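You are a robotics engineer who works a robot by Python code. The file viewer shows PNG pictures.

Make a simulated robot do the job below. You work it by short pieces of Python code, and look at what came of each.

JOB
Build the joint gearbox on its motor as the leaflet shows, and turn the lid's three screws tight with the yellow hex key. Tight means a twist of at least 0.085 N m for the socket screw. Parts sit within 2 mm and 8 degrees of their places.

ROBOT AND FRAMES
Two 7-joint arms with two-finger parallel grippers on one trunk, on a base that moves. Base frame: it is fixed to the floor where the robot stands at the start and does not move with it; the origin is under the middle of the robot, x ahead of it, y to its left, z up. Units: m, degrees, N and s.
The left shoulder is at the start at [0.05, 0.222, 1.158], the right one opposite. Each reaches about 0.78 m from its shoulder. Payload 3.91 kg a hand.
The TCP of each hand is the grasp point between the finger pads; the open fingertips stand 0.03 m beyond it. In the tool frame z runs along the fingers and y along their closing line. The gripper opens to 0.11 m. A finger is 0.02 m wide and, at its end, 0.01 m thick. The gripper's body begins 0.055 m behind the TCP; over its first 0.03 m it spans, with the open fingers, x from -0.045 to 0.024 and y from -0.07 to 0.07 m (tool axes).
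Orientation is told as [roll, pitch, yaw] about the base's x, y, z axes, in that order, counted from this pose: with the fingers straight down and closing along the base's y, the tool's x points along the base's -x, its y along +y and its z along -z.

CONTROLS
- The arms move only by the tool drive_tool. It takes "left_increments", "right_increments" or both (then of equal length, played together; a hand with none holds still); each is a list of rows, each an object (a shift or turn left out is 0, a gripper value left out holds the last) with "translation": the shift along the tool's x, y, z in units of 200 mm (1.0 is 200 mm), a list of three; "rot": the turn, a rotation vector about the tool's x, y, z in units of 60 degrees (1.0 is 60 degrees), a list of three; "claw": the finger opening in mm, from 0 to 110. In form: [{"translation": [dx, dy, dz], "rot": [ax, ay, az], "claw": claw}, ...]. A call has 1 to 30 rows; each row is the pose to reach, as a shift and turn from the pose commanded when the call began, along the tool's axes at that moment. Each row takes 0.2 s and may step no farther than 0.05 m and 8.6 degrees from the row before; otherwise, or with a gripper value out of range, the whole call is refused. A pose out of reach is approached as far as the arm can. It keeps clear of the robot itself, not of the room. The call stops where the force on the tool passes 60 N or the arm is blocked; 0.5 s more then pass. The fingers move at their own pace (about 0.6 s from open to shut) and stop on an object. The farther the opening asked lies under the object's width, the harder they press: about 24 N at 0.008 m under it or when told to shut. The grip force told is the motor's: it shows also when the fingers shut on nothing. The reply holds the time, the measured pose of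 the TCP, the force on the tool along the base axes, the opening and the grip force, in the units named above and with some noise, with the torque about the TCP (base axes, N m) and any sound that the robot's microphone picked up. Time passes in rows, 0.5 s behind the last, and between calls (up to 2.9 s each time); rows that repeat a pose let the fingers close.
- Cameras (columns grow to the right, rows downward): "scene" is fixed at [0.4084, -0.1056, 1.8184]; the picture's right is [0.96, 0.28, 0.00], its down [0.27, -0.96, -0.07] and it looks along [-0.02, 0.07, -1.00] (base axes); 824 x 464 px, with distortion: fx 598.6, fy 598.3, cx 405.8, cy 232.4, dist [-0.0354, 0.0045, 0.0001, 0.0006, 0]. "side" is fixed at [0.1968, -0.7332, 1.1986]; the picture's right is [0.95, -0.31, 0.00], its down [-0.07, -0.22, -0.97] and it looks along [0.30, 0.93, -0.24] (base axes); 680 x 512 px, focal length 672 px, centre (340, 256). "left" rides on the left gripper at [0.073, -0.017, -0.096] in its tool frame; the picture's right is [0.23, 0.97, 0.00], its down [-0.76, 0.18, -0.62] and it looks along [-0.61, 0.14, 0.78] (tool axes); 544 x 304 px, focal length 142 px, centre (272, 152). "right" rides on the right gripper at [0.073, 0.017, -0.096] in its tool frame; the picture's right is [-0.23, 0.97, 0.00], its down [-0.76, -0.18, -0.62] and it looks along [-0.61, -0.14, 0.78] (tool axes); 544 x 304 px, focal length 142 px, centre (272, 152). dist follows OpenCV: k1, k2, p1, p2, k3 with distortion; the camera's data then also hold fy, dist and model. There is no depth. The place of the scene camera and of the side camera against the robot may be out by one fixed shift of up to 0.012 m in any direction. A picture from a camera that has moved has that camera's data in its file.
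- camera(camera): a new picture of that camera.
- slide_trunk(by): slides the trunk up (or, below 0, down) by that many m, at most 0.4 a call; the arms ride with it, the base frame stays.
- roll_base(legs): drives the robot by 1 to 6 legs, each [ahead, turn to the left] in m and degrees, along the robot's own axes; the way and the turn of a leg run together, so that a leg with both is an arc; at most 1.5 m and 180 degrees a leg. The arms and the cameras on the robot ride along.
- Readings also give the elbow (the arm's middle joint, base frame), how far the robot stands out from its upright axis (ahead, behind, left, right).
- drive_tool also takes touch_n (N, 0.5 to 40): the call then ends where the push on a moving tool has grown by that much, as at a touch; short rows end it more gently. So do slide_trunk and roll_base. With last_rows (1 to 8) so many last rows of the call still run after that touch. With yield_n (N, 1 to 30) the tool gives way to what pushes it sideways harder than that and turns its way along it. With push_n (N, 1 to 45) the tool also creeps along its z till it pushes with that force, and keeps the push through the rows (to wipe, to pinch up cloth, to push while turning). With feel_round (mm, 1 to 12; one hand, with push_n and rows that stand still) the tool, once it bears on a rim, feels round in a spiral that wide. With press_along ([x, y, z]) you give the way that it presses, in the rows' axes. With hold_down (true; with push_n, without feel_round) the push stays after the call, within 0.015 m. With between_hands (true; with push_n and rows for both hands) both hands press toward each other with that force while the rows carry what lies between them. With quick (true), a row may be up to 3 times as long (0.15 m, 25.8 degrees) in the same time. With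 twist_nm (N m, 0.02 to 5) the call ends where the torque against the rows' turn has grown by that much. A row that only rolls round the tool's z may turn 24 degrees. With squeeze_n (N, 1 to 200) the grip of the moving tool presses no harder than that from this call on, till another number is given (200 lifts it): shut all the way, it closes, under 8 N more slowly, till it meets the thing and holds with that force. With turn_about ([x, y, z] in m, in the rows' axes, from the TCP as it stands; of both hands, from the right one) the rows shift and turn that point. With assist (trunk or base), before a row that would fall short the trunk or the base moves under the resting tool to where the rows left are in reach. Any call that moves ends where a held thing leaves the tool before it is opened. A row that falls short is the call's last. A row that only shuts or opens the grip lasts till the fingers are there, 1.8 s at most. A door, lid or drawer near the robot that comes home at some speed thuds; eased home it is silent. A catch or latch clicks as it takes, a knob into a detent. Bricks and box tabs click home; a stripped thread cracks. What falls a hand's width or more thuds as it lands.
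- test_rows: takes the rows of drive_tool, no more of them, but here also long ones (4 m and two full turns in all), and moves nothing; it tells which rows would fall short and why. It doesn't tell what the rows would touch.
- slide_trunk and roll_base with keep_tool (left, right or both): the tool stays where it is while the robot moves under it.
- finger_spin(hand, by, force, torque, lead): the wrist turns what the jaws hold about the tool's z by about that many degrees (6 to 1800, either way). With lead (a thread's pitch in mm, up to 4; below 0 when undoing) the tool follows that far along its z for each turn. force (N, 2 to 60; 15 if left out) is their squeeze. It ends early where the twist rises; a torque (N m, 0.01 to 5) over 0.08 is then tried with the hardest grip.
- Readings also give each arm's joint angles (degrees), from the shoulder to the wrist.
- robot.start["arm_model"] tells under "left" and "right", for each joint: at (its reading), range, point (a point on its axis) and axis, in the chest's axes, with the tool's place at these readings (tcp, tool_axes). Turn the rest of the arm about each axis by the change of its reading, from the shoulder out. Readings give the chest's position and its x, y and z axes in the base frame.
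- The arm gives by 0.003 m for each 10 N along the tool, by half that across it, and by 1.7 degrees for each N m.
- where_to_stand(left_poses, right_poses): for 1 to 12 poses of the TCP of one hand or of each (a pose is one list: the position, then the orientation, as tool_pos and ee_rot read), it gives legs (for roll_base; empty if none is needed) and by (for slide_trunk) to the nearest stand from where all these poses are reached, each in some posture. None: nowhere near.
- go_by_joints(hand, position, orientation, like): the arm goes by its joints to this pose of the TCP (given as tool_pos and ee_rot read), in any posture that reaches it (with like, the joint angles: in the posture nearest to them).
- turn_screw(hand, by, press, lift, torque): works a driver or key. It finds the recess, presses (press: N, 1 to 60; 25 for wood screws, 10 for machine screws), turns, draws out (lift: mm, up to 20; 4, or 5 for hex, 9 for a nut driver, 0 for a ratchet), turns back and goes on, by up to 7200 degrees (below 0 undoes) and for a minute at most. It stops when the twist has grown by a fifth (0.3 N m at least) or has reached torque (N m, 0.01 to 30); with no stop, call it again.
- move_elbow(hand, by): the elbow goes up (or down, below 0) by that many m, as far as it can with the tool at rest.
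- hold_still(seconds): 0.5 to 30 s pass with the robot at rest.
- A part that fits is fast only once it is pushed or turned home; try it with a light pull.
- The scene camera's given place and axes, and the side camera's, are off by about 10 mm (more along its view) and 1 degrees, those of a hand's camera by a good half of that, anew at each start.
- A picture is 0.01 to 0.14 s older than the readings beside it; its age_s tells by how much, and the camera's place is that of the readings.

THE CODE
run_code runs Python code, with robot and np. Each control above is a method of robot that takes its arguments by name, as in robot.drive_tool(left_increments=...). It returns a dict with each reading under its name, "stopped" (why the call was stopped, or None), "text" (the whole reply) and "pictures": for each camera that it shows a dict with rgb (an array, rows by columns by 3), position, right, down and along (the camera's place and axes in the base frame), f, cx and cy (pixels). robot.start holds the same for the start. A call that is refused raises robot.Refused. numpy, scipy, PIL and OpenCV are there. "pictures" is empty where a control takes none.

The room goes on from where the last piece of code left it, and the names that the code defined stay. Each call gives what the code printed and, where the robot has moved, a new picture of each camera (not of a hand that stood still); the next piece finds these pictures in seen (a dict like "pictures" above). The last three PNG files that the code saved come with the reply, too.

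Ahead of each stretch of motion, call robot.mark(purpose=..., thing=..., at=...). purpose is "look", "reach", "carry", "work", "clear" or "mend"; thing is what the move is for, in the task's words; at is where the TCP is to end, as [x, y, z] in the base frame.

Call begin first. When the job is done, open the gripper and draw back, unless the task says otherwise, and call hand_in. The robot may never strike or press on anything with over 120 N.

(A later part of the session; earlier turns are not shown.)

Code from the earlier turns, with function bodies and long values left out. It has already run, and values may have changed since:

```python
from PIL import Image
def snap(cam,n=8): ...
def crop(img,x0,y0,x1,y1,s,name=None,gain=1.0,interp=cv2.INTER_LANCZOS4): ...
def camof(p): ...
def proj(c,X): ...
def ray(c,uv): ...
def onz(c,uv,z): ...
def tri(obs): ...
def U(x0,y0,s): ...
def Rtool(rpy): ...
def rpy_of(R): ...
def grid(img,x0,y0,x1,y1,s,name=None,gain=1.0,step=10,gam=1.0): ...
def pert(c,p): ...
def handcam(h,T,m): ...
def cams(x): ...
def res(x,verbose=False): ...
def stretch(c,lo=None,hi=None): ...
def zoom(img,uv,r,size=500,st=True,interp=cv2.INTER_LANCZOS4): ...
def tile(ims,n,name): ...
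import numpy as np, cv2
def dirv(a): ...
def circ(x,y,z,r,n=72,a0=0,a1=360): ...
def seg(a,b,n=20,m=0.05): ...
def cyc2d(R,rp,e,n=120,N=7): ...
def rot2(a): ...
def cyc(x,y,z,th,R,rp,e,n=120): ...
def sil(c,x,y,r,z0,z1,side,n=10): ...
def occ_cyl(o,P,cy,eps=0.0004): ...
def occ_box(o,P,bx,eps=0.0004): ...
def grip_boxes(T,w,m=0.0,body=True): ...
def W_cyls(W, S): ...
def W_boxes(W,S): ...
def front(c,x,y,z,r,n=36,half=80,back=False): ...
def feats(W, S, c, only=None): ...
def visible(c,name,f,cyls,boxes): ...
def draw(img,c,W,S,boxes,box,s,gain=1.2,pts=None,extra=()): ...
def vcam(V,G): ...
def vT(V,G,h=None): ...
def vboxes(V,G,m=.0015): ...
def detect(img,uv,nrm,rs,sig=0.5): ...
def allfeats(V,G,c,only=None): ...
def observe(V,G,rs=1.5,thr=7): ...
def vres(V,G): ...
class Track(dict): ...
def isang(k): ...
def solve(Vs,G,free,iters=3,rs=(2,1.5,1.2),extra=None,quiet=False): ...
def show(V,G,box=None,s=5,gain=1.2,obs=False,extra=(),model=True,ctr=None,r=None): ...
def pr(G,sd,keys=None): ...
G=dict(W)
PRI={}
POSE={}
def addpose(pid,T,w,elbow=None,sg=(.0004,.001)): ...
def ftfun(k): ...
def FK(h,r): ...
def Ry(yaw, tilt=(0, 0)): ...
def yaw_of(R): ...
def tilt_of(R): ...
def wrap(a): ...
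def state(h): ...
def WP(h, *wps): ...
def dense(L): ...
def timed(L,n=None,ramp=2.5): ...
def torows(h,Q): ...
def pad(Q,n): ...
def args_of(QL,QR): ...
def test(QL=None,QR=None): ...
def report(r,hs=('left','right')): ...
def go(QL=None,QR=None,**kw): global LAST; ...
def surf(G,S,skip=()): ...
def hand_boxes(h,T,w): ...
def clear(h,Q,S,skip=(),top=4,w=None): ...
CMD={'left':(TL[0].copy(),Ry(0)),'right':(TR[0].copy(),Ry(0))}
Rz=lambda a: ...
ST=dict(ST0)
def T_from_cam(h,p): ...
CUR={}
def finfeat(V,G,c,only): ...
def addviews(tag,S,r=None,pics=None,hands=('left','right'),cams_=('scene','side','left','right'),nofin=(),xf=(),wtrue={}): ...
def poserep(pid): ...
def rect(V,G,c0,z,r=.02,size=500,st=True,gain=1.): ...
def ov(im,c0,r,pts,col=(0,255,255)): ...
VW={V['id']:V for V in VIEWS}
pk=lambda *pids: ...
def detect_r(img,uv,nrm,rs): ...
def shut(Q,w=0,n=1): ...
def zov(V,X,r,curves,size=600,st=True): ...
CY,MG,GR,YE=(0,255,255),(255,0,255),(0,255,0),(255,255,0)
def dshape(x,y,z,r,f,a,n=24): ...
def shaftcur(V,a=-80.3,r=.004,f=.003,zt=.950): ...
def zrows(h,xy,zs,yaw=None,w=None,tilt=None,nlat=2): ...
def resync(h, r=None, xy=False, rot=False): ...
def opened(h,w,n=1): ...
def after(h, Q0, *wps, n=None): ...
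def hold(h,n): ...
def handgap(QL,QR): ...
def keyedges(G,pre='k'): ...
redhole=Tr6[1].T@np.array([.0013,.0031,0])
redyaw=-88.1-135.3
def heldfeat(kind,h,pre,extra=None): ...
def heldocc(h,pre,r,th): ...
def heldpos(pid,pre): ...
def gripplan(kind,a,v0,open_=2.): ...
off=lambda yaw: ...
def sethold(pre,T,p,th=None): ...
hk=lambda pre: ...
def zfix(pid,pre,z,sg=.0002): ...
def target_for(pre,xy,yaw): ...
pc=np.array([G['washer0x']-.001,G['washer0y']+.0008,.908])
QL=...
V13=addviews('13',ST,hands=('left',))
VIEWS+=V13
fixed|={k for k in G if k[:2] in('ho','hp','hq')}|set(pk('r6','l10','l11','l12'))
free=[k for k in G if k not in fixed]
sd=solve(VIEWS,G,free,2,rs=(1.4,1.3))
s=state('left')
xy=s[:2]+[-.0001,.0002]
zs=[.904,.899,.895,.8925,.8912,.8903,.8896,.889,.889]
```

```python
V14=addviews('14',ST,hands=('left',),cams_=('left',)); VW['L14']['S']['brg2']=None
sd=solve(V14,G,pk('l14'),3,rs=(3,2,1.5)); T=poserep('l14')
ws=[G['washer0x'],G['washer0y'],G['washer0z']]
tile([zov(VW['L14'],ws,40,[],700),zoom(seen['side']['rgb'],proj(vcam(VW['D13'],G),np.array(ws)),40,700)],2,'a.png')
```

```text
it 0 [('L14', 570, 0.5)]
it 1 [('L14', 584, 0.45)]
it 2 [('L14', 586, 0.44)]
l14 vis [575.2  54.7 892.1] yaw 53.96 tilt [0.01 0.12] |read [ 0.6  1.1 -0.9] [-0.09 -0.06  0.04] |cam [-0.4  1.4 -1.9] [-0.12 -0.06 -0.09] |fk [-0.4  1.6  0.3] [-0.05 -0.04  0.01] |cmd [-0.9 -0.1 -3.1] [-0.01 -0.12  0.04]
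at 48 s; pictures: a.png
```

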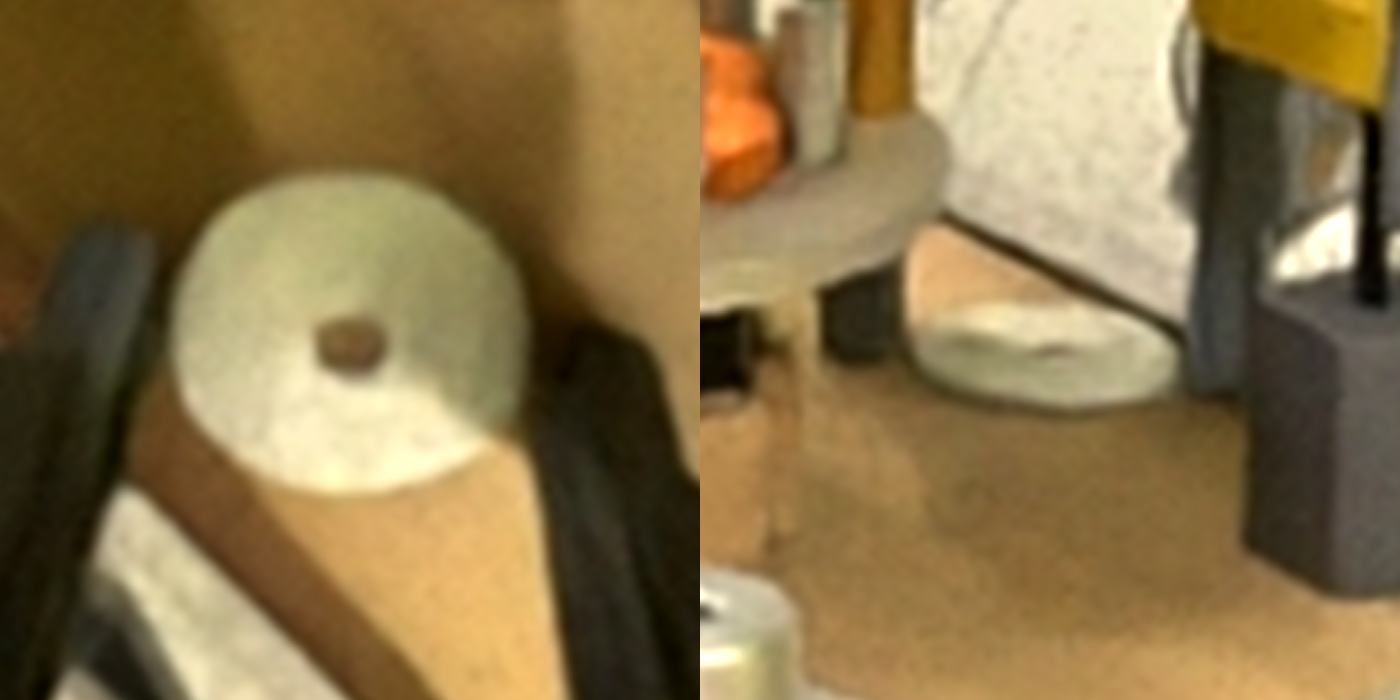

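```python
VW['D14']=dict(id='D14',kind='D',img=seen['side']['rgb'],S=dict(ST),pose=dict(CUR))
def tipcur(V,h,zt=.030):
    t,R=vT(V,G,h); w=POSE[V['pose'][h]]['w']; L=[]
    for s in(1,-1):
        cs=[t+R@[a,s*(w/2+b),zt] for a,b in((-.0095,0),(.0095,0),(.0095,.009),(-.0095,.009))]
        L+=[(seg(cs[i],cs[(i+1)%4],(10,5)[i%2],0)[0],CY) for i in range(4)]
    return L
ims=[]
for v,h,r_ in(('D14','left',32),('D13','left',32),('D3','left',24),('D3','right',24)):
    t,R=vT(VW[v],G,h); ims.append(zov(VW[v],t+R@[0,0,.028],r_,tipcur(VW[v],h),700))
tile(ims,2,'a.png')
```

```text
at 48 s; pictures: a.png
```

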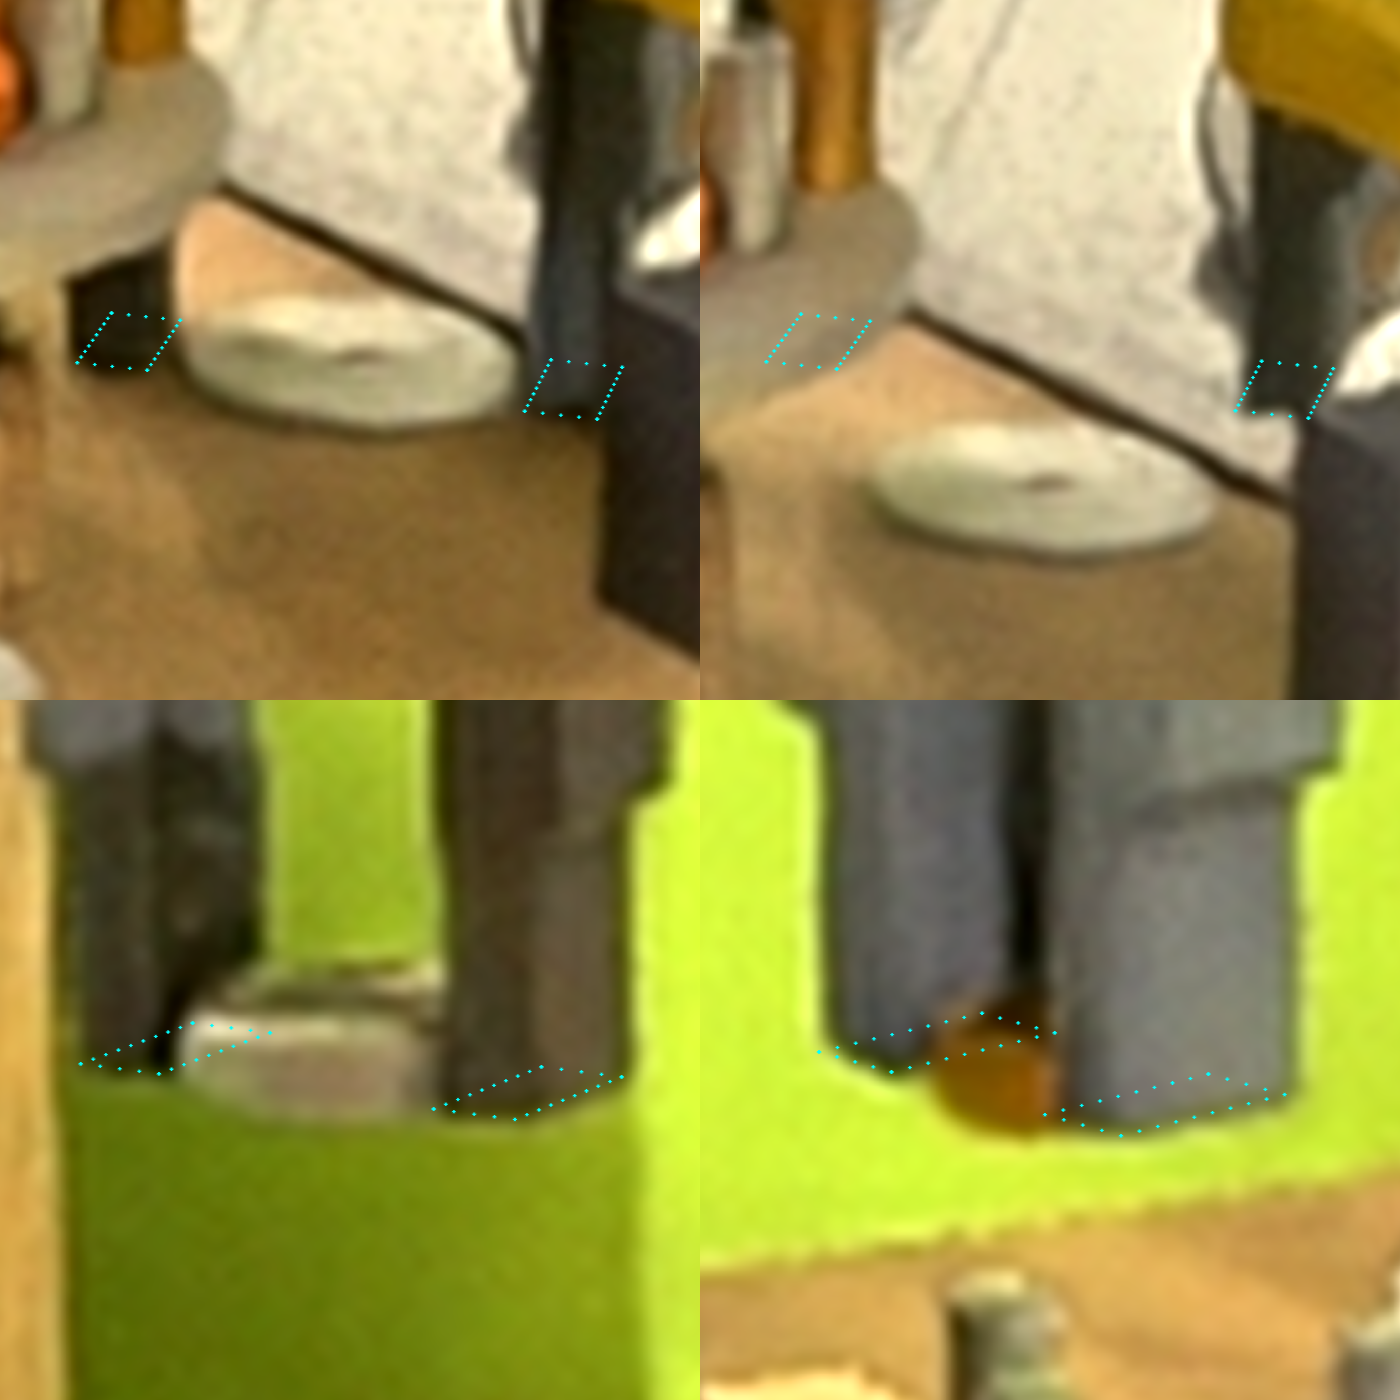

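```python
CMD['left']=(np.r_[CMD['left'][0][:2],.8908],CMD['left'][1])
q=state('left'); q[2]-=.0003; q[1]-=.0005
robot.mark(purpose='reach',thing='white washer',at=q[:3].tolist())
r=go(shut(q[None],20),None,squeeze_n=10)
```

```text
t 49.0 stopped: None
left pos [0.5754 0.055  0.8921] rpy [-0.1, 0.0, 54.0] F [0.2, 0.0, 0.4] M [0.02, 0.01, 0.0] w 0.0425 g 9.2 | meas-cmd [1.1 0.9 1.6] [-0.06 -0.08 -0.  ] fk-cmd [0.9 1.9 2. ] q [81.9, 4.0, -93.5, 43.5, -92.5, 81.4, -86.0]
  > left joints allow a turn about the tool's z of: [80.0, -260.0]
at 49 s; pictures: scene, left, side
```

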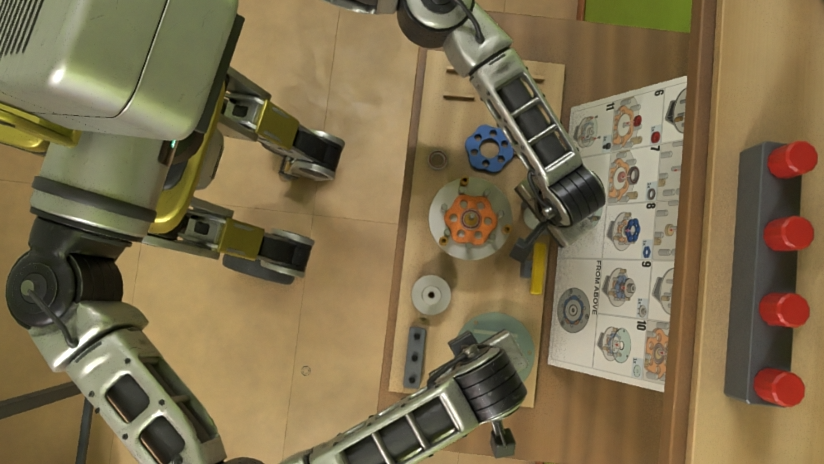

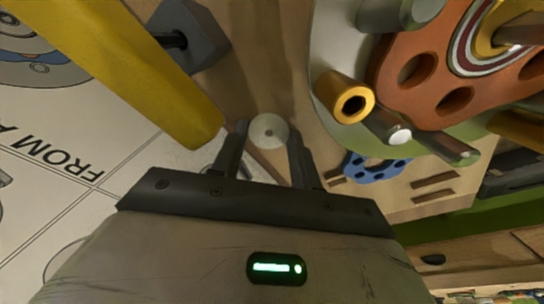

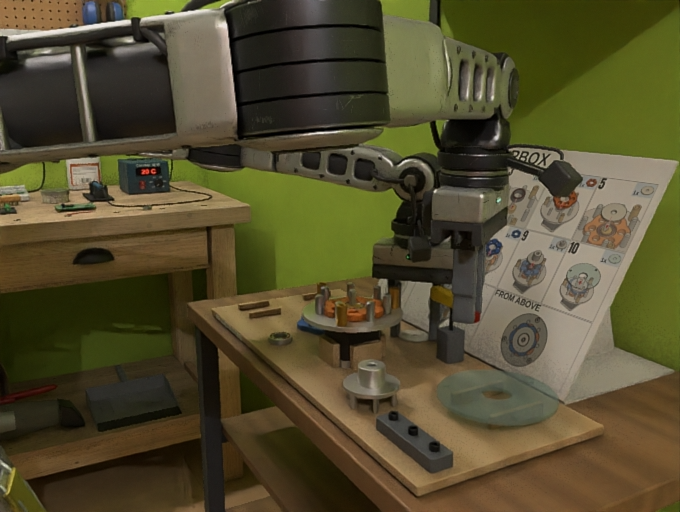

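```python
ST['washer']=None
tg=np.array([G['gx']-.0003,G['gy']+.0006,.987])
QL=timed(WP('left',dict(z=.998,r=.02,v=.025),dict(p=[tg[0]+.002,tg[1]+.001,.997],r=.012,v=.028),dict(p=tg,v=.01)))
print(len(QL),clear('left',QL,ST,w=.0425),handgap(QL,hold('right',1)))
robot.mark(purpose='carry',thing='white washer onto the shaft',at=tg.tolist())
r=go(QL,None)
```

```text
12 [('key', 8.8, 'row', 0, 'box', 6), ('pin4', 11.1, 'row', 11, 'box', 0), ('pin1', 12.3, 'row', 11, 'box', 3), ('leaflet', 13.1, 'row', 0, 'box', 3)] [56, 54, 51, 48, 48, 41, 30, 36, 28, 33, 35, 35]
t 51.9 stopped: None
left pos [0.4698 0.0119 0.991 ] rpy [-0.1, 0.1, 54.0] F [-0.2, -0.5, 0.0] M [-0.02, -0.01, -0.02] w 0.0425 g 9.3 | meas-cmd [-0.5 -1.7  4. ] [-0.14 -0.02  0.  ] fk-cmd [-0.5  0.2  4.2] q [91.4, 13.6, -89.8, 81.5, -88.6, 90.7, -58.1]
  > left joints allow a turn about the tool's z of: [110.0, -230.0]
at 52 s; pictures: scene, left, side
```

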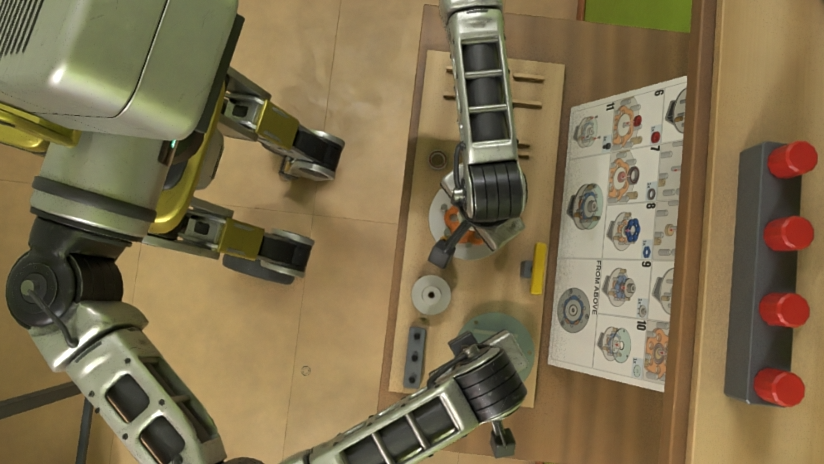

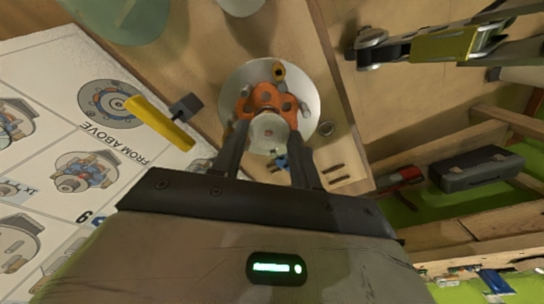

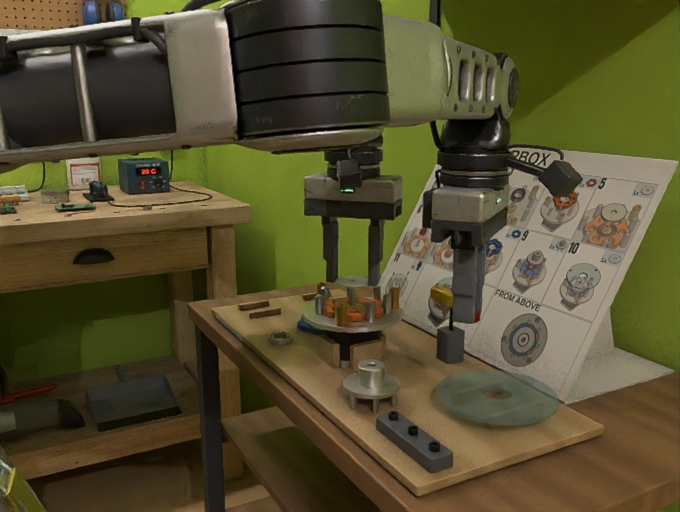

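```python
G['rwh']=.0044; fixed.add('rwh')
V15=addviews('15',ST,hands=('left',),cams_=('left','side'),nofin=('left',))
G.update(hwx=0.,hwy=0.,hwz=.0282,hwath=0.,hwbth=0.); PRI.update(hwz=(.0282,.0004),hwath=(0,2.),hwbth=(0,2.))
for V in V15: V['xf']=[heldfeat('washer','left','hw')]; V['xo']=[heldocc('left','hw',.0213,.002)]; V['S']['brg2']=None
VW['D15']['skip']=('blue','hw_h')
hk2=lambda pre:[pre+k for k in('x','y','z','ath','bth')]
sd=solve([VW['L15']],G,pk('l15')+hk2('hw'),3,rs=(3,2,1.5)); pr(G,sd,hk2('hw')); T=poserep('l15'); print(heldpos('l15','hw'))
sd=solve(V15,G,pk('l15')+hk2('hw'),3,rs=(2,1.5)); pr(G,sd,hk2('hw')); T=poserep('l15'); hp=heldpos('l15','hw'); print(hp,G['gx'],G['gy'])
tile([show(VW['L15'],G,ctr=hp-[0,0,.02],r=50,s=7,gain=1.4),show(VW['D15'],G,ctr=hp-[0,0,.01],r=35,s=10,gain=1.5)],2,'a.png')
fixed|=set(pk('l14','l15'))|set(hk2('hw'))
```

```text
it 0 [('L15', 691, 0.45)]
it 1 [('L15', 682, 0.43)]
it 2 [('L15', 676, 0.42)]
hwx=0.31(0.25) hwy=-0.05(0.16) hwz=28.13(0.37) hwath=1.49(1.23) hwbth=-0.34(0.91)
l15 vis [470.3  12.3 990.7] yaw 54.03 tilt [-0.11  0.24] |read [-0.5 -0.4  0.3] [-0.03 -0.26 -0.03] |cam [-0.3 -0.2 -0.2] [ 0.14 -0.04 -0.1 ] |fk [-0.5  1.5  0.6] [ 0.03 -0.14 -0.03] |cmd [-0.   1.3 -3.7] [ 0.11 -0.24 -0.03]
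[0.47008659 0.01197262 0.96254453]
it 0 [('D15', 1165, 0.42), ('L15', 681, 0.43)]
it 1 [('D15', 1132, 0.4), ('L15', 678, 0.42)]
it 2 [('D15', 1132, 0.4), ('L15', 677, 0.43)]
hwx=0.39(0.19) hwy=-0.15(0.15) hwz=27.97(0.19) hwath=-0.55(0.59) hwbth=-0.15(0.43)
l15 vis [470.4  12.3 990.7] yaw 54.03 tilt [-0.11  0.24] |read [-0.6 -0.4  0.3] [-0.03 -0.26 -0.03] |cam [-0.3 -0.2 -0.3] [ 0.14 -0.05 -0.1 ] |fk [-0.5  1.5  0.5] [ 0.04 -0.14 -0.03] |cmd [-0.   1.3 -3.7] [ 0.11 -0.24 -0.03]
[0.47012683 0.01183943 0.96272342] 0.4706117668975363 0.012991814185424793
at 52 s; pictures: a.png
```

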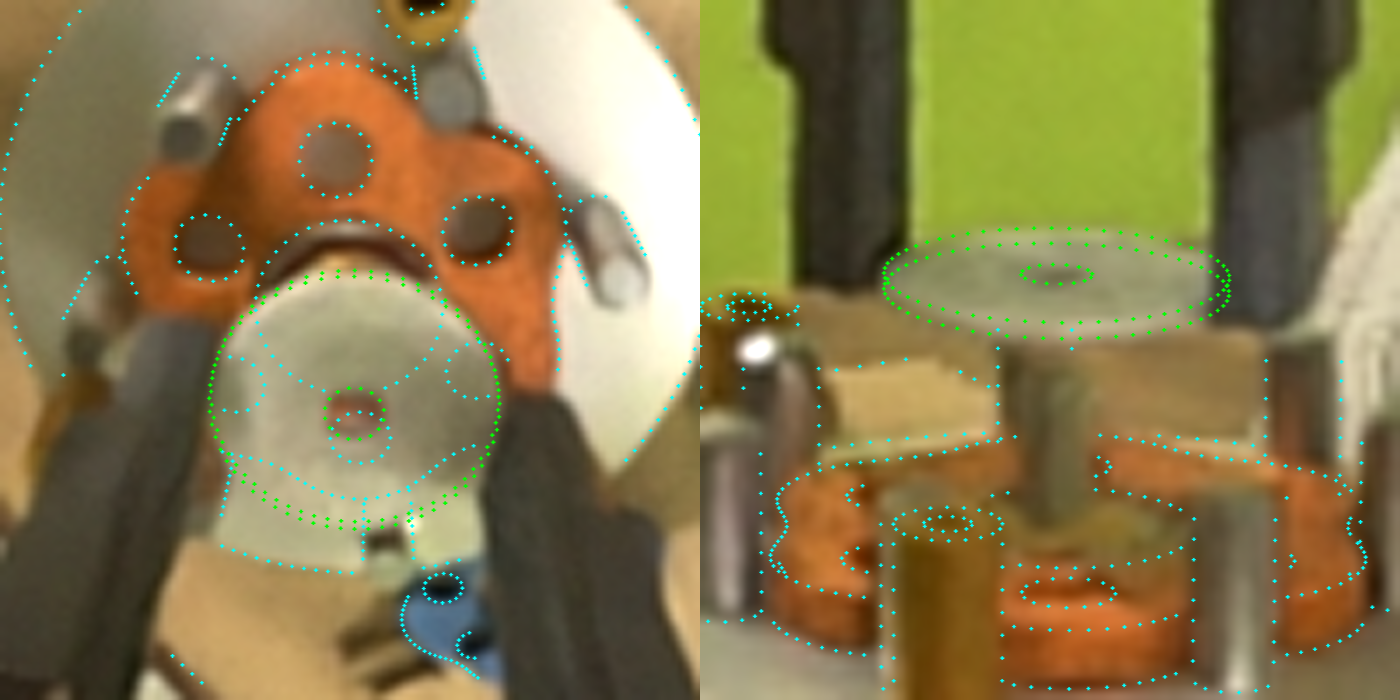

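```python
CMD['left']=(CMD['left'][0]+[0,0,.0027],CMD['left'][1])
s=state('left'); xy=s[:2]+[.0004,.0010]
zs=[.987,.984,.982,.9808,.9796,.9784,.9772,.976,.974,.971,.968,.965,.963,.9615,.9605,.960]
robot.mark(purpose='carry',thing='white washer onto the shaft',at=[*xy.tolist(),.9605])
r=go(zrows('left',xy,zs),None,touch_n=3)
if r['stopped']: resync('left')
```

```text
t 55.2 stopped: stopped in row 14 (left hand): the force on the tool changed by as much as was asked; the commanded pose now lies on the row's line, as far along as the tool got
left pos [0.4704 0.0121 0.9656] rpy [-0.1, 0.1, 54.0] F [-0.1, -0.7, -0.6] M [-0.03, -0.04, 0.02] w 0.0425 g 9.4 | meas-cmd [-0.3 -2.5  5.6] [-0.14 -0.02  0.  ] fk-cmd [-0.6  0.2  4.9] q [88.9, 13.8, -91.3, 81.6, -90.7, 88.2, -58.2]
  > left joints allow a turn about the tool's z of: [110.0, -230.0]
  > stopped in row 14 (left hand): the force on the tool changed by as much as was asked; the commanded pose now lies on the row's line, as far along as the tool got
at 55 s; pictures: scene, left, side
```

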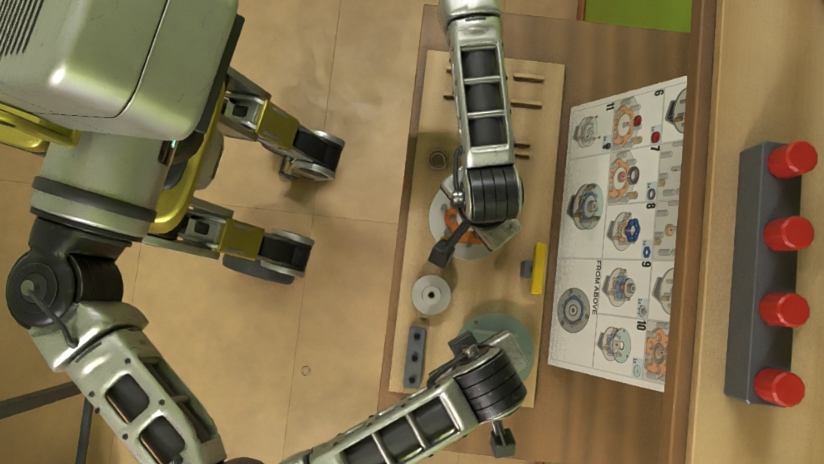

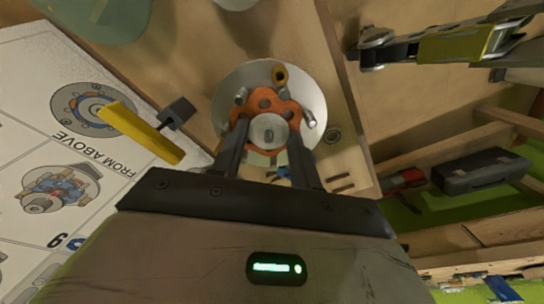

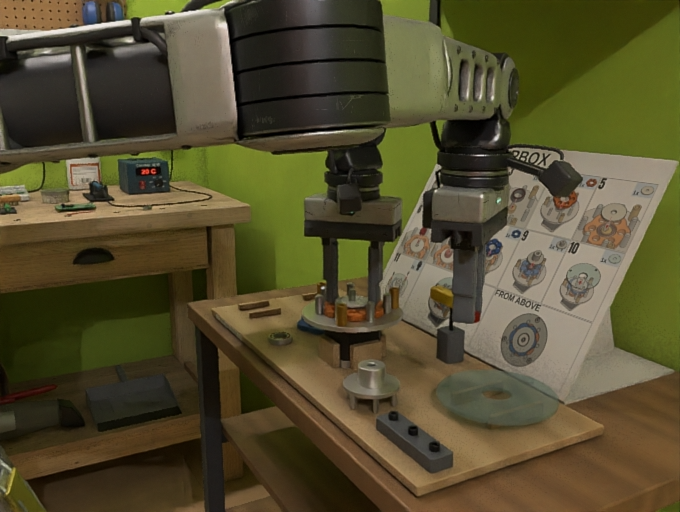

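```python
V16=addviews('16',ST,hands=('left',),cams_=('left','side'),nofin=('left',))
for k in('x','y','z','ath','bth'): G['hv'+k]=G['hw'+k]
PRI.update(hvz=(.028,.001),hvath=(0,4.),hvbth=(0,4.))
for V in V16: V['xf']=[heldfeat('washer','left','hv')]; V['xo']=[heldocc('left','hv',.0213,.002)]; V['S']['brg2']=None
VW['D16']['skip']=('blue','hv_h'); VW['L16']['skip']=('hv_h',)
sd=solve(V16,G,pk('l16')+hk2('hv'),3,rs=(2,1.5)); pr(G,sd,hk2('hv')); T=poserep('l16'); hp=heldpos('l16','hv'); print(hp,G['gx'],G['gy'])
tile([show(VW['L16'],G,ctr=hp,r=50,s=7,gain=1.4,model=False),show(VW['D16'],G,ctr=hp,r=35,s=10,gain=1.7,model=False)],2,'a.png')
fixed|=set(pk('l16'))|set(hk2('hv'))
```

```text
it 0 [('D16', 1067, 0.42), ('L16', 587, 0.5)]
it 1 [('D16', 1044, 0.4), ('L16', 620, 0.46)]
it 2 [('D16', 1043, 0.4), ('L16', 616, 0.46)]
hvx=0.06(0.19) hvy=0.16(0.16) hvz=28.62(0.23) hvath=0.67(0.65) hvbth=-0.56(0.55)
l16 vis [470.7  13.6 964.8] yaw 54.01 tilt [-0.08  0.2 ] |read [-0.3 -1.5  0.8] [-0.06 -0.23 -0.01] |cam [ 1.2  0.8 -1.8] [ 0.02 -0.07  0.05] |fk [-0.6  1.2  0.1] [-0.05 -0.13 -0.03] |cmd [-0.  1.  1.] [ 0.08 -0.2  -0.01]
[0.47045715 0.01361253 0.93618587] 0.4706117668975363 0.012991814185424793
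at 55 s; pictures: a.png
```

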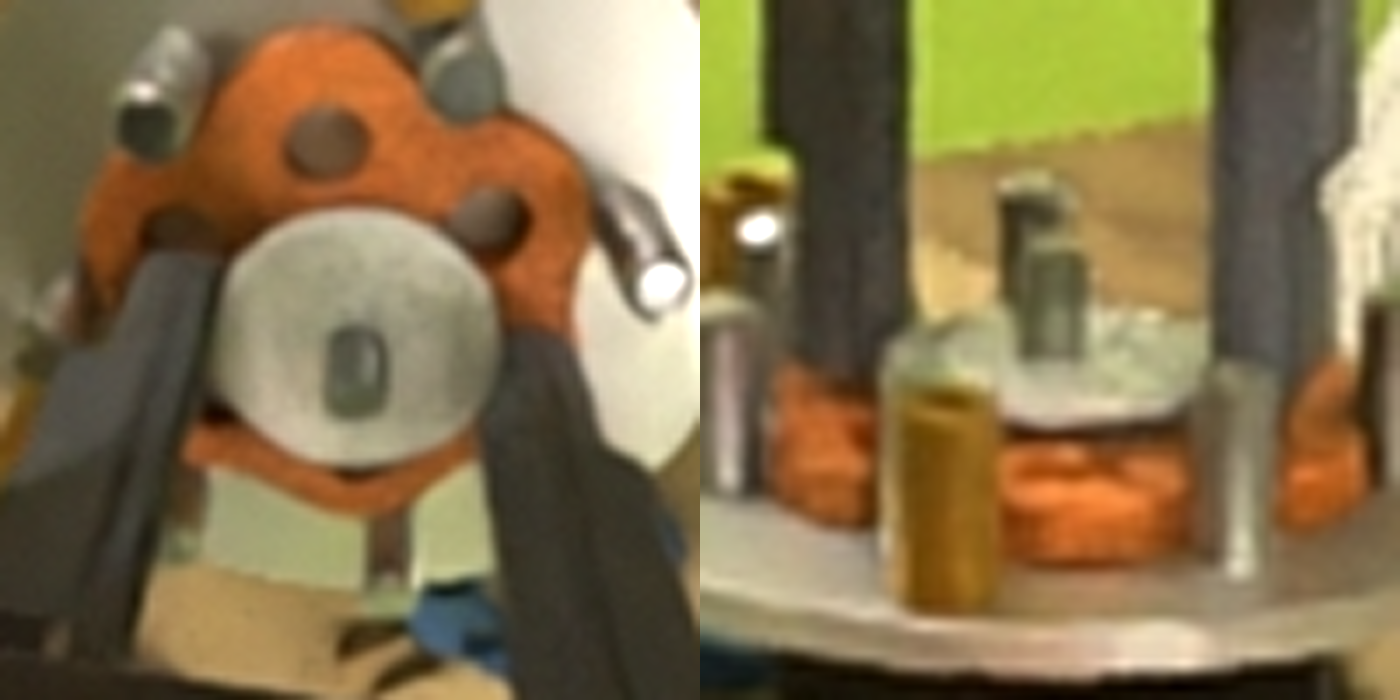

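```python
G.update(washer1x=G['gx'],washer1y=G['gy'],washer1z=.9326); ST['washer']='washer1'
for yaw in range(40,160,10): print(yaw,clear('left',[G['brg10x'],G['brg10y'],.893,yaw,0,0,42],ST,('brg1',)))
# blue disc grip
for a in(115,116,117,118):
    for v0 in(7.5,8,8.5,9): print(a,v0,np.round(gripplan('blue',a,v0),1))
print(G['blue0th'],G['gth']+30)
```

```text
40 [('so1', 0.8, 'row', 0, 'box', 6), ('plate', 9.1, 'row', 0, 'box', 4), ('blue', 42.5, 'row', 0, 'box', 0), ('pin5', 45.5, 'row', 0, 'box', 7)]
50 [('so1', 0.8, 'row', 0, 'box', 6), ('plate', 8.0, 'row', 0, 'box', 4), ('blue', 29.4, 'row', 0, 'box', 3), ('pin5', 37.9, 'row', 0, 'box', 7)]
60 [('so1', 0.8, 'row', 0, 'box', 6), ('plate', 7.7, 'row', 0, 'box', 4), ('blue', 24.2, 'row', 0, 'box', 3), ('pin5', 31.7, 'row', 0, 'box', 7)]
70 [('so1', 0.8, 'row', 0, 'box', 6), ('plate', 9.4, 'row', 0, 'box', 4), ('blue', 19.6, 'row', 0, 'box', 3), ('pin5', 26.0, 'row', 0, 'box', 7)]
80 [('so1', 0.8, 'row', 0, 'box', 6), ('plate', 12.9, 'row', 0, 'box', 4), ('blue', 15.9, 'row', 0, 'box', 3), ('pin5', 24.0, 'row', 0, 'box', 7)]
90 [('so1', 5.0, 'row', 0, 'box', 6), ('blue', 13.5, 'row', 0, 'box', 3), ('plate', 17.9, 'row', 0, 'box', 4), ('pin5', 24.0, 'row', 0, 'box', 7)]
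100 [('blue', 12.6, 'row', 0, 'box', 3), ('so1', 12.9, 'row', 0, 'box', 6), ('plate', 53.0, 'row', 0, 'box', 1)]
110 [('blue', 13.2, 'row', 0, 'box', 3), ('so1', 19.5, 'row', 0, 'box', 6), ('shaft', 21.0, 'row', 0, 'box', 7), ('plate', 48.9, 'row', 0, 'box', 1)]
120 [('blue', 14.1, 'row', 0, 'box', 3), ('shaft', 21.9, 'row', 0, 'box', 7), ('so1', 24.6, 'row', 0, 'box', 6), ('plate', 44.8, 'row', 0, 'box', 1)]
130 [('blue', 12.9, 'row', 0, 'box', 3), ('shaft', 22.5, 'row', 0, 'box', 7), ('so1', 27.9, 'row', 0, 'box', 6), ('plate', 40.7, 'row', 0, 'box', 1)]
140 [('blue', 12.7, 'row', 0, 'box', 3), ('shaft', 23.5, 'row', 0, 'box', 7), ('so1', 29.6, 'row', 0, 'box', 6), ('plate', 36.8, 'row', 0, 'box', 1)]
150 [('blue', 14.0, 'row', 0, 'box', 3), ('so1', 23.8, 'row', 0, 'box', 7), ('plate', 32.1, 'row', 0, 'box', 1)]
115 7.5 [  1.6  40.4 -38.5  -3.5  -7.3  -5.4]
115 8 [  2.1  40.4 -38.5  -4.   -7.8  -5.9]
115 8.5 [  2.6  40.4 -38.5  -4.5  -8.3  -6.4]
115 9 [  3.1  40.4 -38.5  -5.   -8.8  -6.9]
116 7.5 [  1.9  40.5 -38.5  -3.8  -7.1  -5.4]
116 8 [  2.4  40.5 -38.5  -4.3  -7.6  -5.9]
116 8.5 [  2.9  40.5 -38.5  -4.8  -8.1  -6.4]
116 9 [  3.4  40.5 -38.5  -5.3  -8.6  -6.9]
117 7.5 [  1.2  40.5 -38.4  -4.2  -6.8  -5.4]
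117 8 [  1.7  40.5 -38.4  -4.7  -7.3  -5.9]
117 8.5 [  2.2  40.5 -38.4  -5.2  -7.8  -6.4]
117 9 [  2.7  40.5 -38.4  -5.7  -8.3  -6.9]
118 7.5 [  0.5  40.6 -38.4  -4.9  -6.1  -5.4]
118 8 [  1.   40.6 -38.4  -5.4  -6.6  -5.9]
118 8.5 [  1.5  40.6 -38.4  -5.9  -7.1  -6.4]
118 9 [  2.   40.6 -38.4  -6.4  -7.6  -6.9]
-27.766073627905048 -50.19436807011034
at 55 s; pictures: none, as the robot has not moved
```

```python
CMD['left']=(np.r_[CMD['left'][0][:2],.9638],CMD['left'][1])
s=state('left')
robot.mark(purpose='carry',thing='white washer onto the orange disc',at=[s[0],s[1]-.0005,.961])
Q0=zrows('left',s[:2]+[0,-.0005],[.9622,.961]); r=go(shut(Q0,47),None)
pc=np.array([G['brg10x']-.001,G['brg10y']+.001,.912])
QL=timed(WP('left',dict(z=.995,r=.008,v=.02),dict(p=[.400,.094,.99],yaw=100,w=43,r=.015),dict(p=pc,v=.025)))
print(len(QL),clear('left',QL,ST,('washer','orange')),handgap(QL,hold('right',1)))
robot.mark(purpose='reach',thing='second bearing',at=pc.tolist())
r=go(QL,None)
```

```text
t 56.3 stopped: None
left pos [0.4713 0.0158 0.9609] rpy [0.0, -0.1, 54.0] F [-0.5, -0.5, -0.6] M [-0.03, 0.04, 0.01] w 0.047 g 0.1 | meas-cmd [ 0.6  1.7 -0.1] [ 0.08 -0.06 -0.  ] fk-cmd [-1.   2.   1.4] q [88.7, 13.9, -91.5, 81.7, -90.9, 88.1, -58.1]
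  > left joints allow a turn about the tool's z of: [110.0, -230.0]
13 [('pin4', 2.5, 'row', 0, 'box', 0), ('pin1', 4.8, 'row', 0, 'box', 3), ('brg1', 13.6, 'row', 12, 'box', 3), ('shaft', 13.7, 'row', 3, 'box', 3)] [35, 35, 38, 50, 66, 81, 91, 103, 117, 119, 121, 125, 126]
t 59.3 stopped: None
left pos [0.3957 0.098  0.9118] rpy [0.2, 0.0, 100.0] F [-0.5, 0.1, -0.4] M [-0.01, 0.04, 0.03] w 0.0427 g 0.1 | meas-cmd [-0.5 -0.2 -0.2] [-0.03  0.2  -0.  ] fk-cmd [-1.7  0.8 -0.2] q [83.1, 33.7, -95.0, 108.8, -98.1, 83.6, -4.2]
  > left joints allow a turn about the tool's z of: [160.0, -180.0]
at 59 s; pictures: scene, left, side
```

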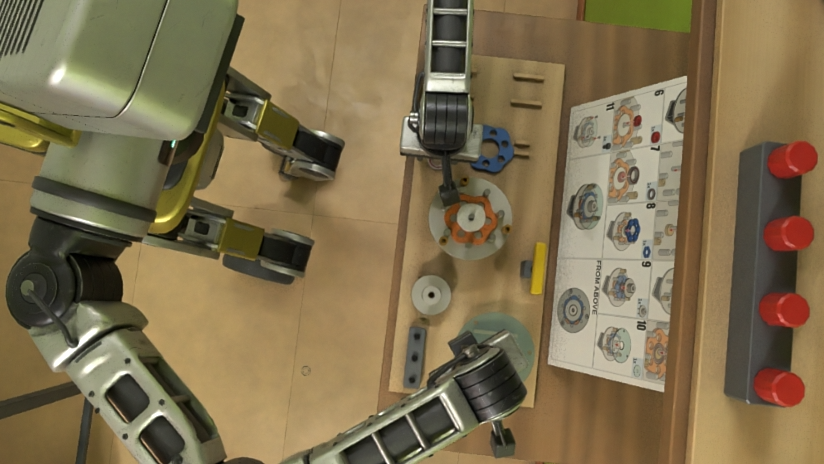

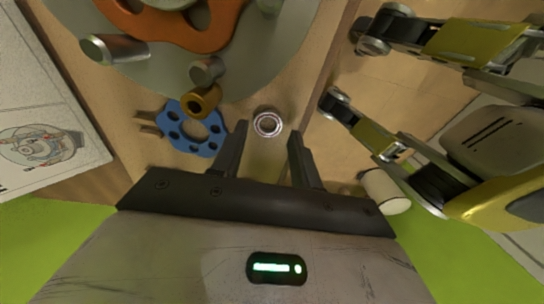

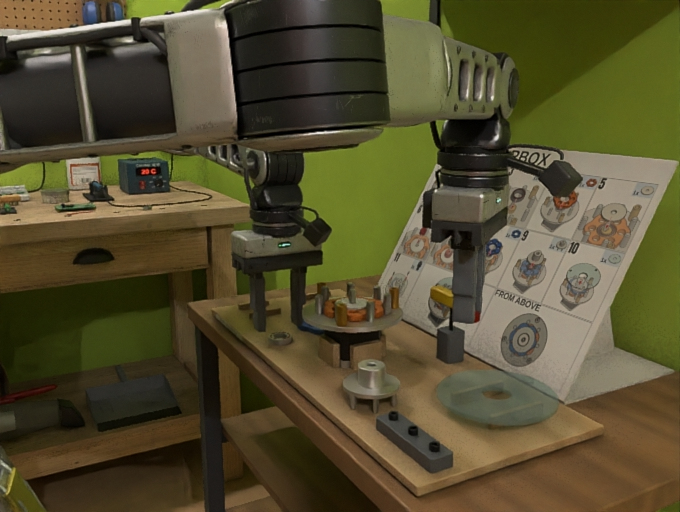

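```python
ST['brg2']=None
V17=addviews('17',ST,hands=('left',)); VIEWS+=V17; VW['D17']['skip']=('blue',)
sd=solve([VW['L17']],G,pk('l17'),3,rs=(3,2,1.5))
sd=solve(V17,G,pk('l17')+['washer1x','washer1y','washer1z'],3,rs=(2,1.5)); pr(G,sd,['washer1x','washer1y','washer1z','orange1z','brg10x','brg10y','brg10z'])
T=poserep('l17')
b=np.array([G['brg10x'],G['brg10y'],G['brg10z']]); g=np.array([G['gx'],G['gy'],.933])
tile([show(VW['L17'],G,ctr=b,r=35,s=10,gain=1.4),show(VW['D17'],G,ctr=g,r=35,s=10,gain=1.5,model=False)],2,'a.png')
```

```text
it 0 [('L17', 534, 0.36)]
it 1 [('L17', 543, 0.38)]
it 2 [('L17', 544, 0.36)]
it 0 [('S17', 653, 0.36), ('D17', 1122, 0.44), ('L17', 545, 0.37)]
it 1 [('S17', 616, 0.33), ('D17', 1087, 0.42), ('L17', 541, 0.36)]
it 2 [('S17', 616, 0.33), ('D17', 1086, 0.42), ('L17', 542, 0.36)]
washer1x=470.68(0.11) washer1y=13.06(0.09) washer1z=933.54(0.13) orange1z=930.31(0.00) brg10x=397.20(0.00) brg10y=97.19(0.00) brg10z=869.33(0.00)
l17 vis [396.2  97.5 912.5] yaw 100.04 tilt [0.14 0.37] |read [-0.5  0.5 -0.7] [-0.18 -0.17 -0.04] |cam [-1.4  1.4 -1.3] [-0.15 -0.11  0.01] |fk [-1.8  1.5 -0.7] [-0.14 -0.15 -0.04] |cmd [-0.   0.7 -0.5] [-0.14 -0.37 -0.04]
at 59 s; pictures: a.png
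```

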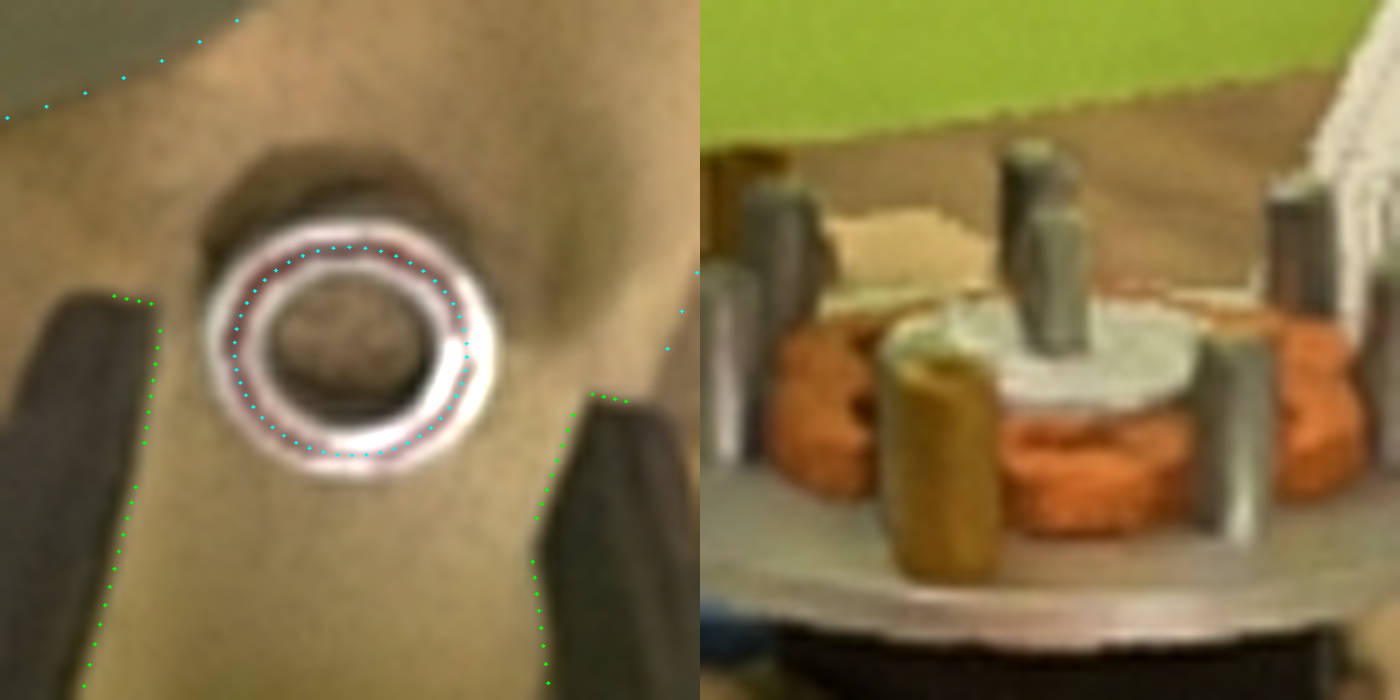

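```python
s=state('left'); pc=np.r_[s[:2]+[.001,-.0005],.8925]
robot.mark(purpose='reach',thing='second bearing',at=pc.tolist())
r=go(shut(timed(WP('left',dict(p=pc,w=40,v=.01)),4)),None,squeeze_n=14)
assert .029<r['left_width']<.033
p18=robot.camera(camera='left')['pictures']; r18=r
ST['brg1']=None
V18=addviews('18',ST,hands=('left',),cams_=('left',),nofin=('left',),pics=p18)
tg=np.r_[np.array([G['gx'],G['gy']])-(Ry(redyaw)@redhole)[:2]+[.0005,-.0005],.994]
QL=timed(WP('left',dict(p=[.392,.110,.975],r=.03,v=.028),dict(p=[.385,.185,.995])))
QR=after('right',hold('right',3),dict(p=[tg[0]+.001,tg[1]-.004,1.004],r=.015,v=.03),dict(p=tg,v=.01))
print(len(QL),len(QR),clear('left',QL,ST,w=.031),clear('right',QR,ST,w=.0185),handgap(QL,QR))
robot.mark(purpose='carry',thing='red cam onto the shaft (second bearing is held ready aside)',at=tg.tolist())
r=go(QL,QR)
```

```text
t 61.0 stopped: None
left pos [0.3965 0.098  0.8914] rpy [0.2, -0.1, 100.0] F [-0.7, 0.0, -0.8] M [0.0, 0.01, 0.02] w 0.0309 g 14.0 | meas-cmd [-0.7  0.3 -1.1] [0.06 0.21 0.  ] fk-cmd [-1.1  1.   0.1] q [81.1, 33.2, -96.2, 107.4, -100.3, 81.8, -4.6]
  > left joints allow a turn about the tool's z of: [160.0, -180.0]
8 14 [('so1', 15.1, 'row', 0, 'box', 6), ('blue', 17.5, 'row', 0, 'box', 3), ('plate', 26.4, 'row', 0, 'box', 4), ('shaft', 32.9, 'row', 0, 'box', 7)] [('shaft', 14.7, 'row', 13, 'box', 0), ('pin0', 26.6, 'row', 10, 'box', 0), ('pin1', 27.7, 'row', 9, 'box', 3), ('so2', 55.1, 'row', 9, 'box', 1)] [131, 128, 128, 129, 132, 135, 126, 106, 81, 58, 35, 17, 13, 13]
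t 64.1 stopped: None
left pos [0.385  0.1866 0.994 ] rpy [0.2, -0.1, 100.0] F [-0.4, -0.4, -0.2] M [0.0, -0.01, 0.0] w 0.0309 g 14.3 | meas-cmd [ 0.   1.6 -1. ] [0.06 0.21 0.  ] fk-cmd [-2.5  0.6 -0.7] q [92.5, 51.2, -89.4, 117.6, -87.2, 91.6, -13.6]
right pos [0.4701 0.017  0.9925] rpy [0.2, 0.1, 136.6] F [0.3, 1.2, 0.6] M [0.02, 0.0, -0.02] w 0.0184 g 14.9 | meas-cmd [ 0.2  1.4 -1.5] [-0.21  0.06 -0.  ] fk-cmd [-1.5  1.1 -1.9] q [95.9, 7.8, -95.4, 76.7, -83.3, 87.1, 111.9]
  > left joints allow a turn about the tool's z of: [150.0, -180.0]
  > right joints allow a turn about the tool's z of: [60.0, -280.0]
at 64 s; pictures: scene, right, left, side
```

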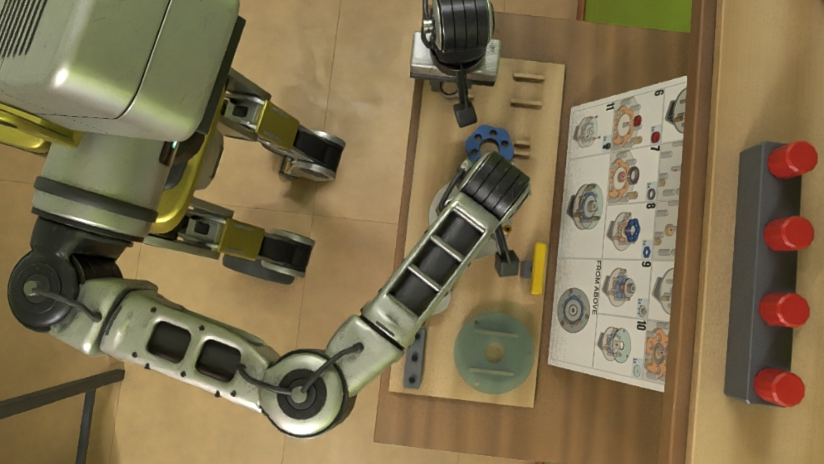

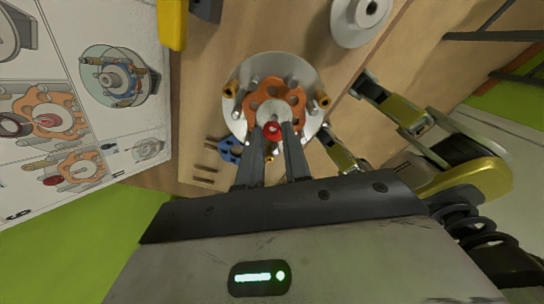

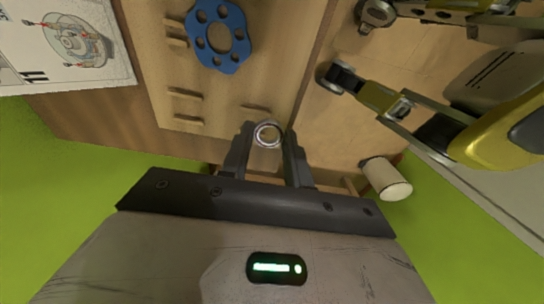

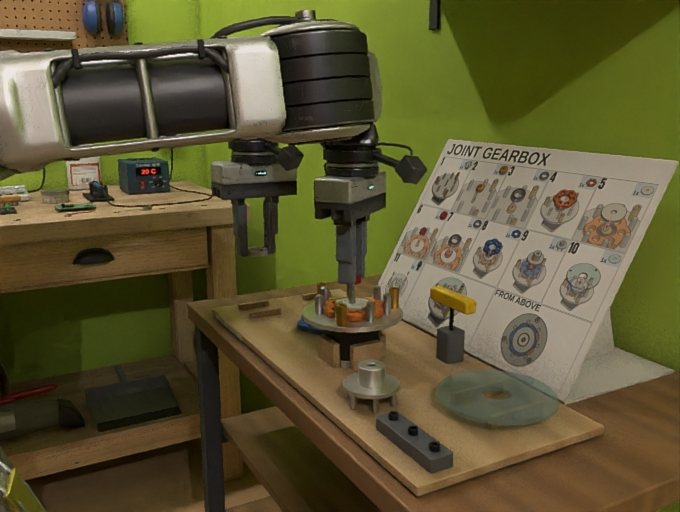

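```python
V19=addviews('19',ST,cams_=('left','right','side'),nofin=('left','right')); VW['D19']['skip']=('blue',)
VW['R19']['xo']=[lambda V,G:[(*(vT(V,G)[0][:2]),.012,vT(V,G)[0][2]-.035,vT(V,G)[0][2]-.026,'x')]]
sd=solve([VW['R19'],VW['L19'],VW['L18']],G,pk('r19','l19','l18'),4,rs=(3,2,1.5)); T=poserep('r19'); poserep('l18'); poserep('l19')
hole=T[0]+T[1]@(redhole+[0,0,.0272]); print(hole,G['gx'],G['gy'])
a=yaw_of(T[1])+88.1+55; cc=hole[:2]-.0023*dirv(a); print(wrap(a))
cur=[(circ(*cc,hole[2],.0097,40)[0],CY),(circ(*cc,hole[2]-.007,.0097,40)[0],GR),(dshape(*hole,.0043,.0033,a),YE)]
tile([zov(VW['R19'],hole-[0,0,.004],16,cur,700),zov(VW['D19'],hole-[0,0,.012],22,cur+shaftcur(VW['D19']),700)],2,'a.png')
VIEWS+=V19+V18
```

```text
it 0 [('R19', 765, 0.55), ('L19', 323, 0.35), ('L18', 305, 0.45)]
it 1 [('R19', 749, 0.49), ('L19', 333, 0.36), ('L18', 322, 0.35)]
it 2 [('R19', 747, 0.47), ('L19', 335, 0.36), ('L18', 326, 0.38)]
it 3 [('R19', 748, 0.47), ('L19', 335, 0.36), ('L18', 322, 0.38)]
r19 vis [471.3  16.4 991.8] yaw 136.73 tilt [-0.1   0.35] |read [-1.2  0.6  0.7] [-0.12 -0.29 -0.13] |cam [-1.8  1.8  0. ] [-0.13 -0.28 -0.22] |fk [-2.9  0.3  0.3] [-0.11 -0.32 -0.19] |cmd [-1.5 -0.8  2.2] [ 0.1  -0.35 -0.13]
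l18 vis [397.7  97.1 892.6] yaw 99.98 tilt [0.14 0.33] |read [-1.2  0.9 -1.2] [-0.08 -0.11  0.02] |cam [ 0.3  0.3 -0.9] [-0.11 -0.1   0.03] |fk [-1.6  1.6 -0. ] [-0.15 -0.12  0.09] |cmd [-0.5  0.6 -0.1] [-0.14 -0.33  0.02]
l19 vis [386.4 184.8 994.5] yaw 99.94 tilt [0.03 0.35] |read [-1.4  1.8 -0.5] [ 0.04 -0.14  0.06] |cam [ 0.   0.8 -2.4] [ 0.08 -0.15 -0.06] |fk [-3.9  0.8 -0.2] [-0.06 -0.13  0.01] |cmd [-1.4  0.2  0.5] [-0.03 -0.35  0.06]
[0.47241458 0.0132527  0.96457812] 0.4706117668975363 0.012991814185424793
-80.16773024651991
at 64 s; pictures: a.png
```

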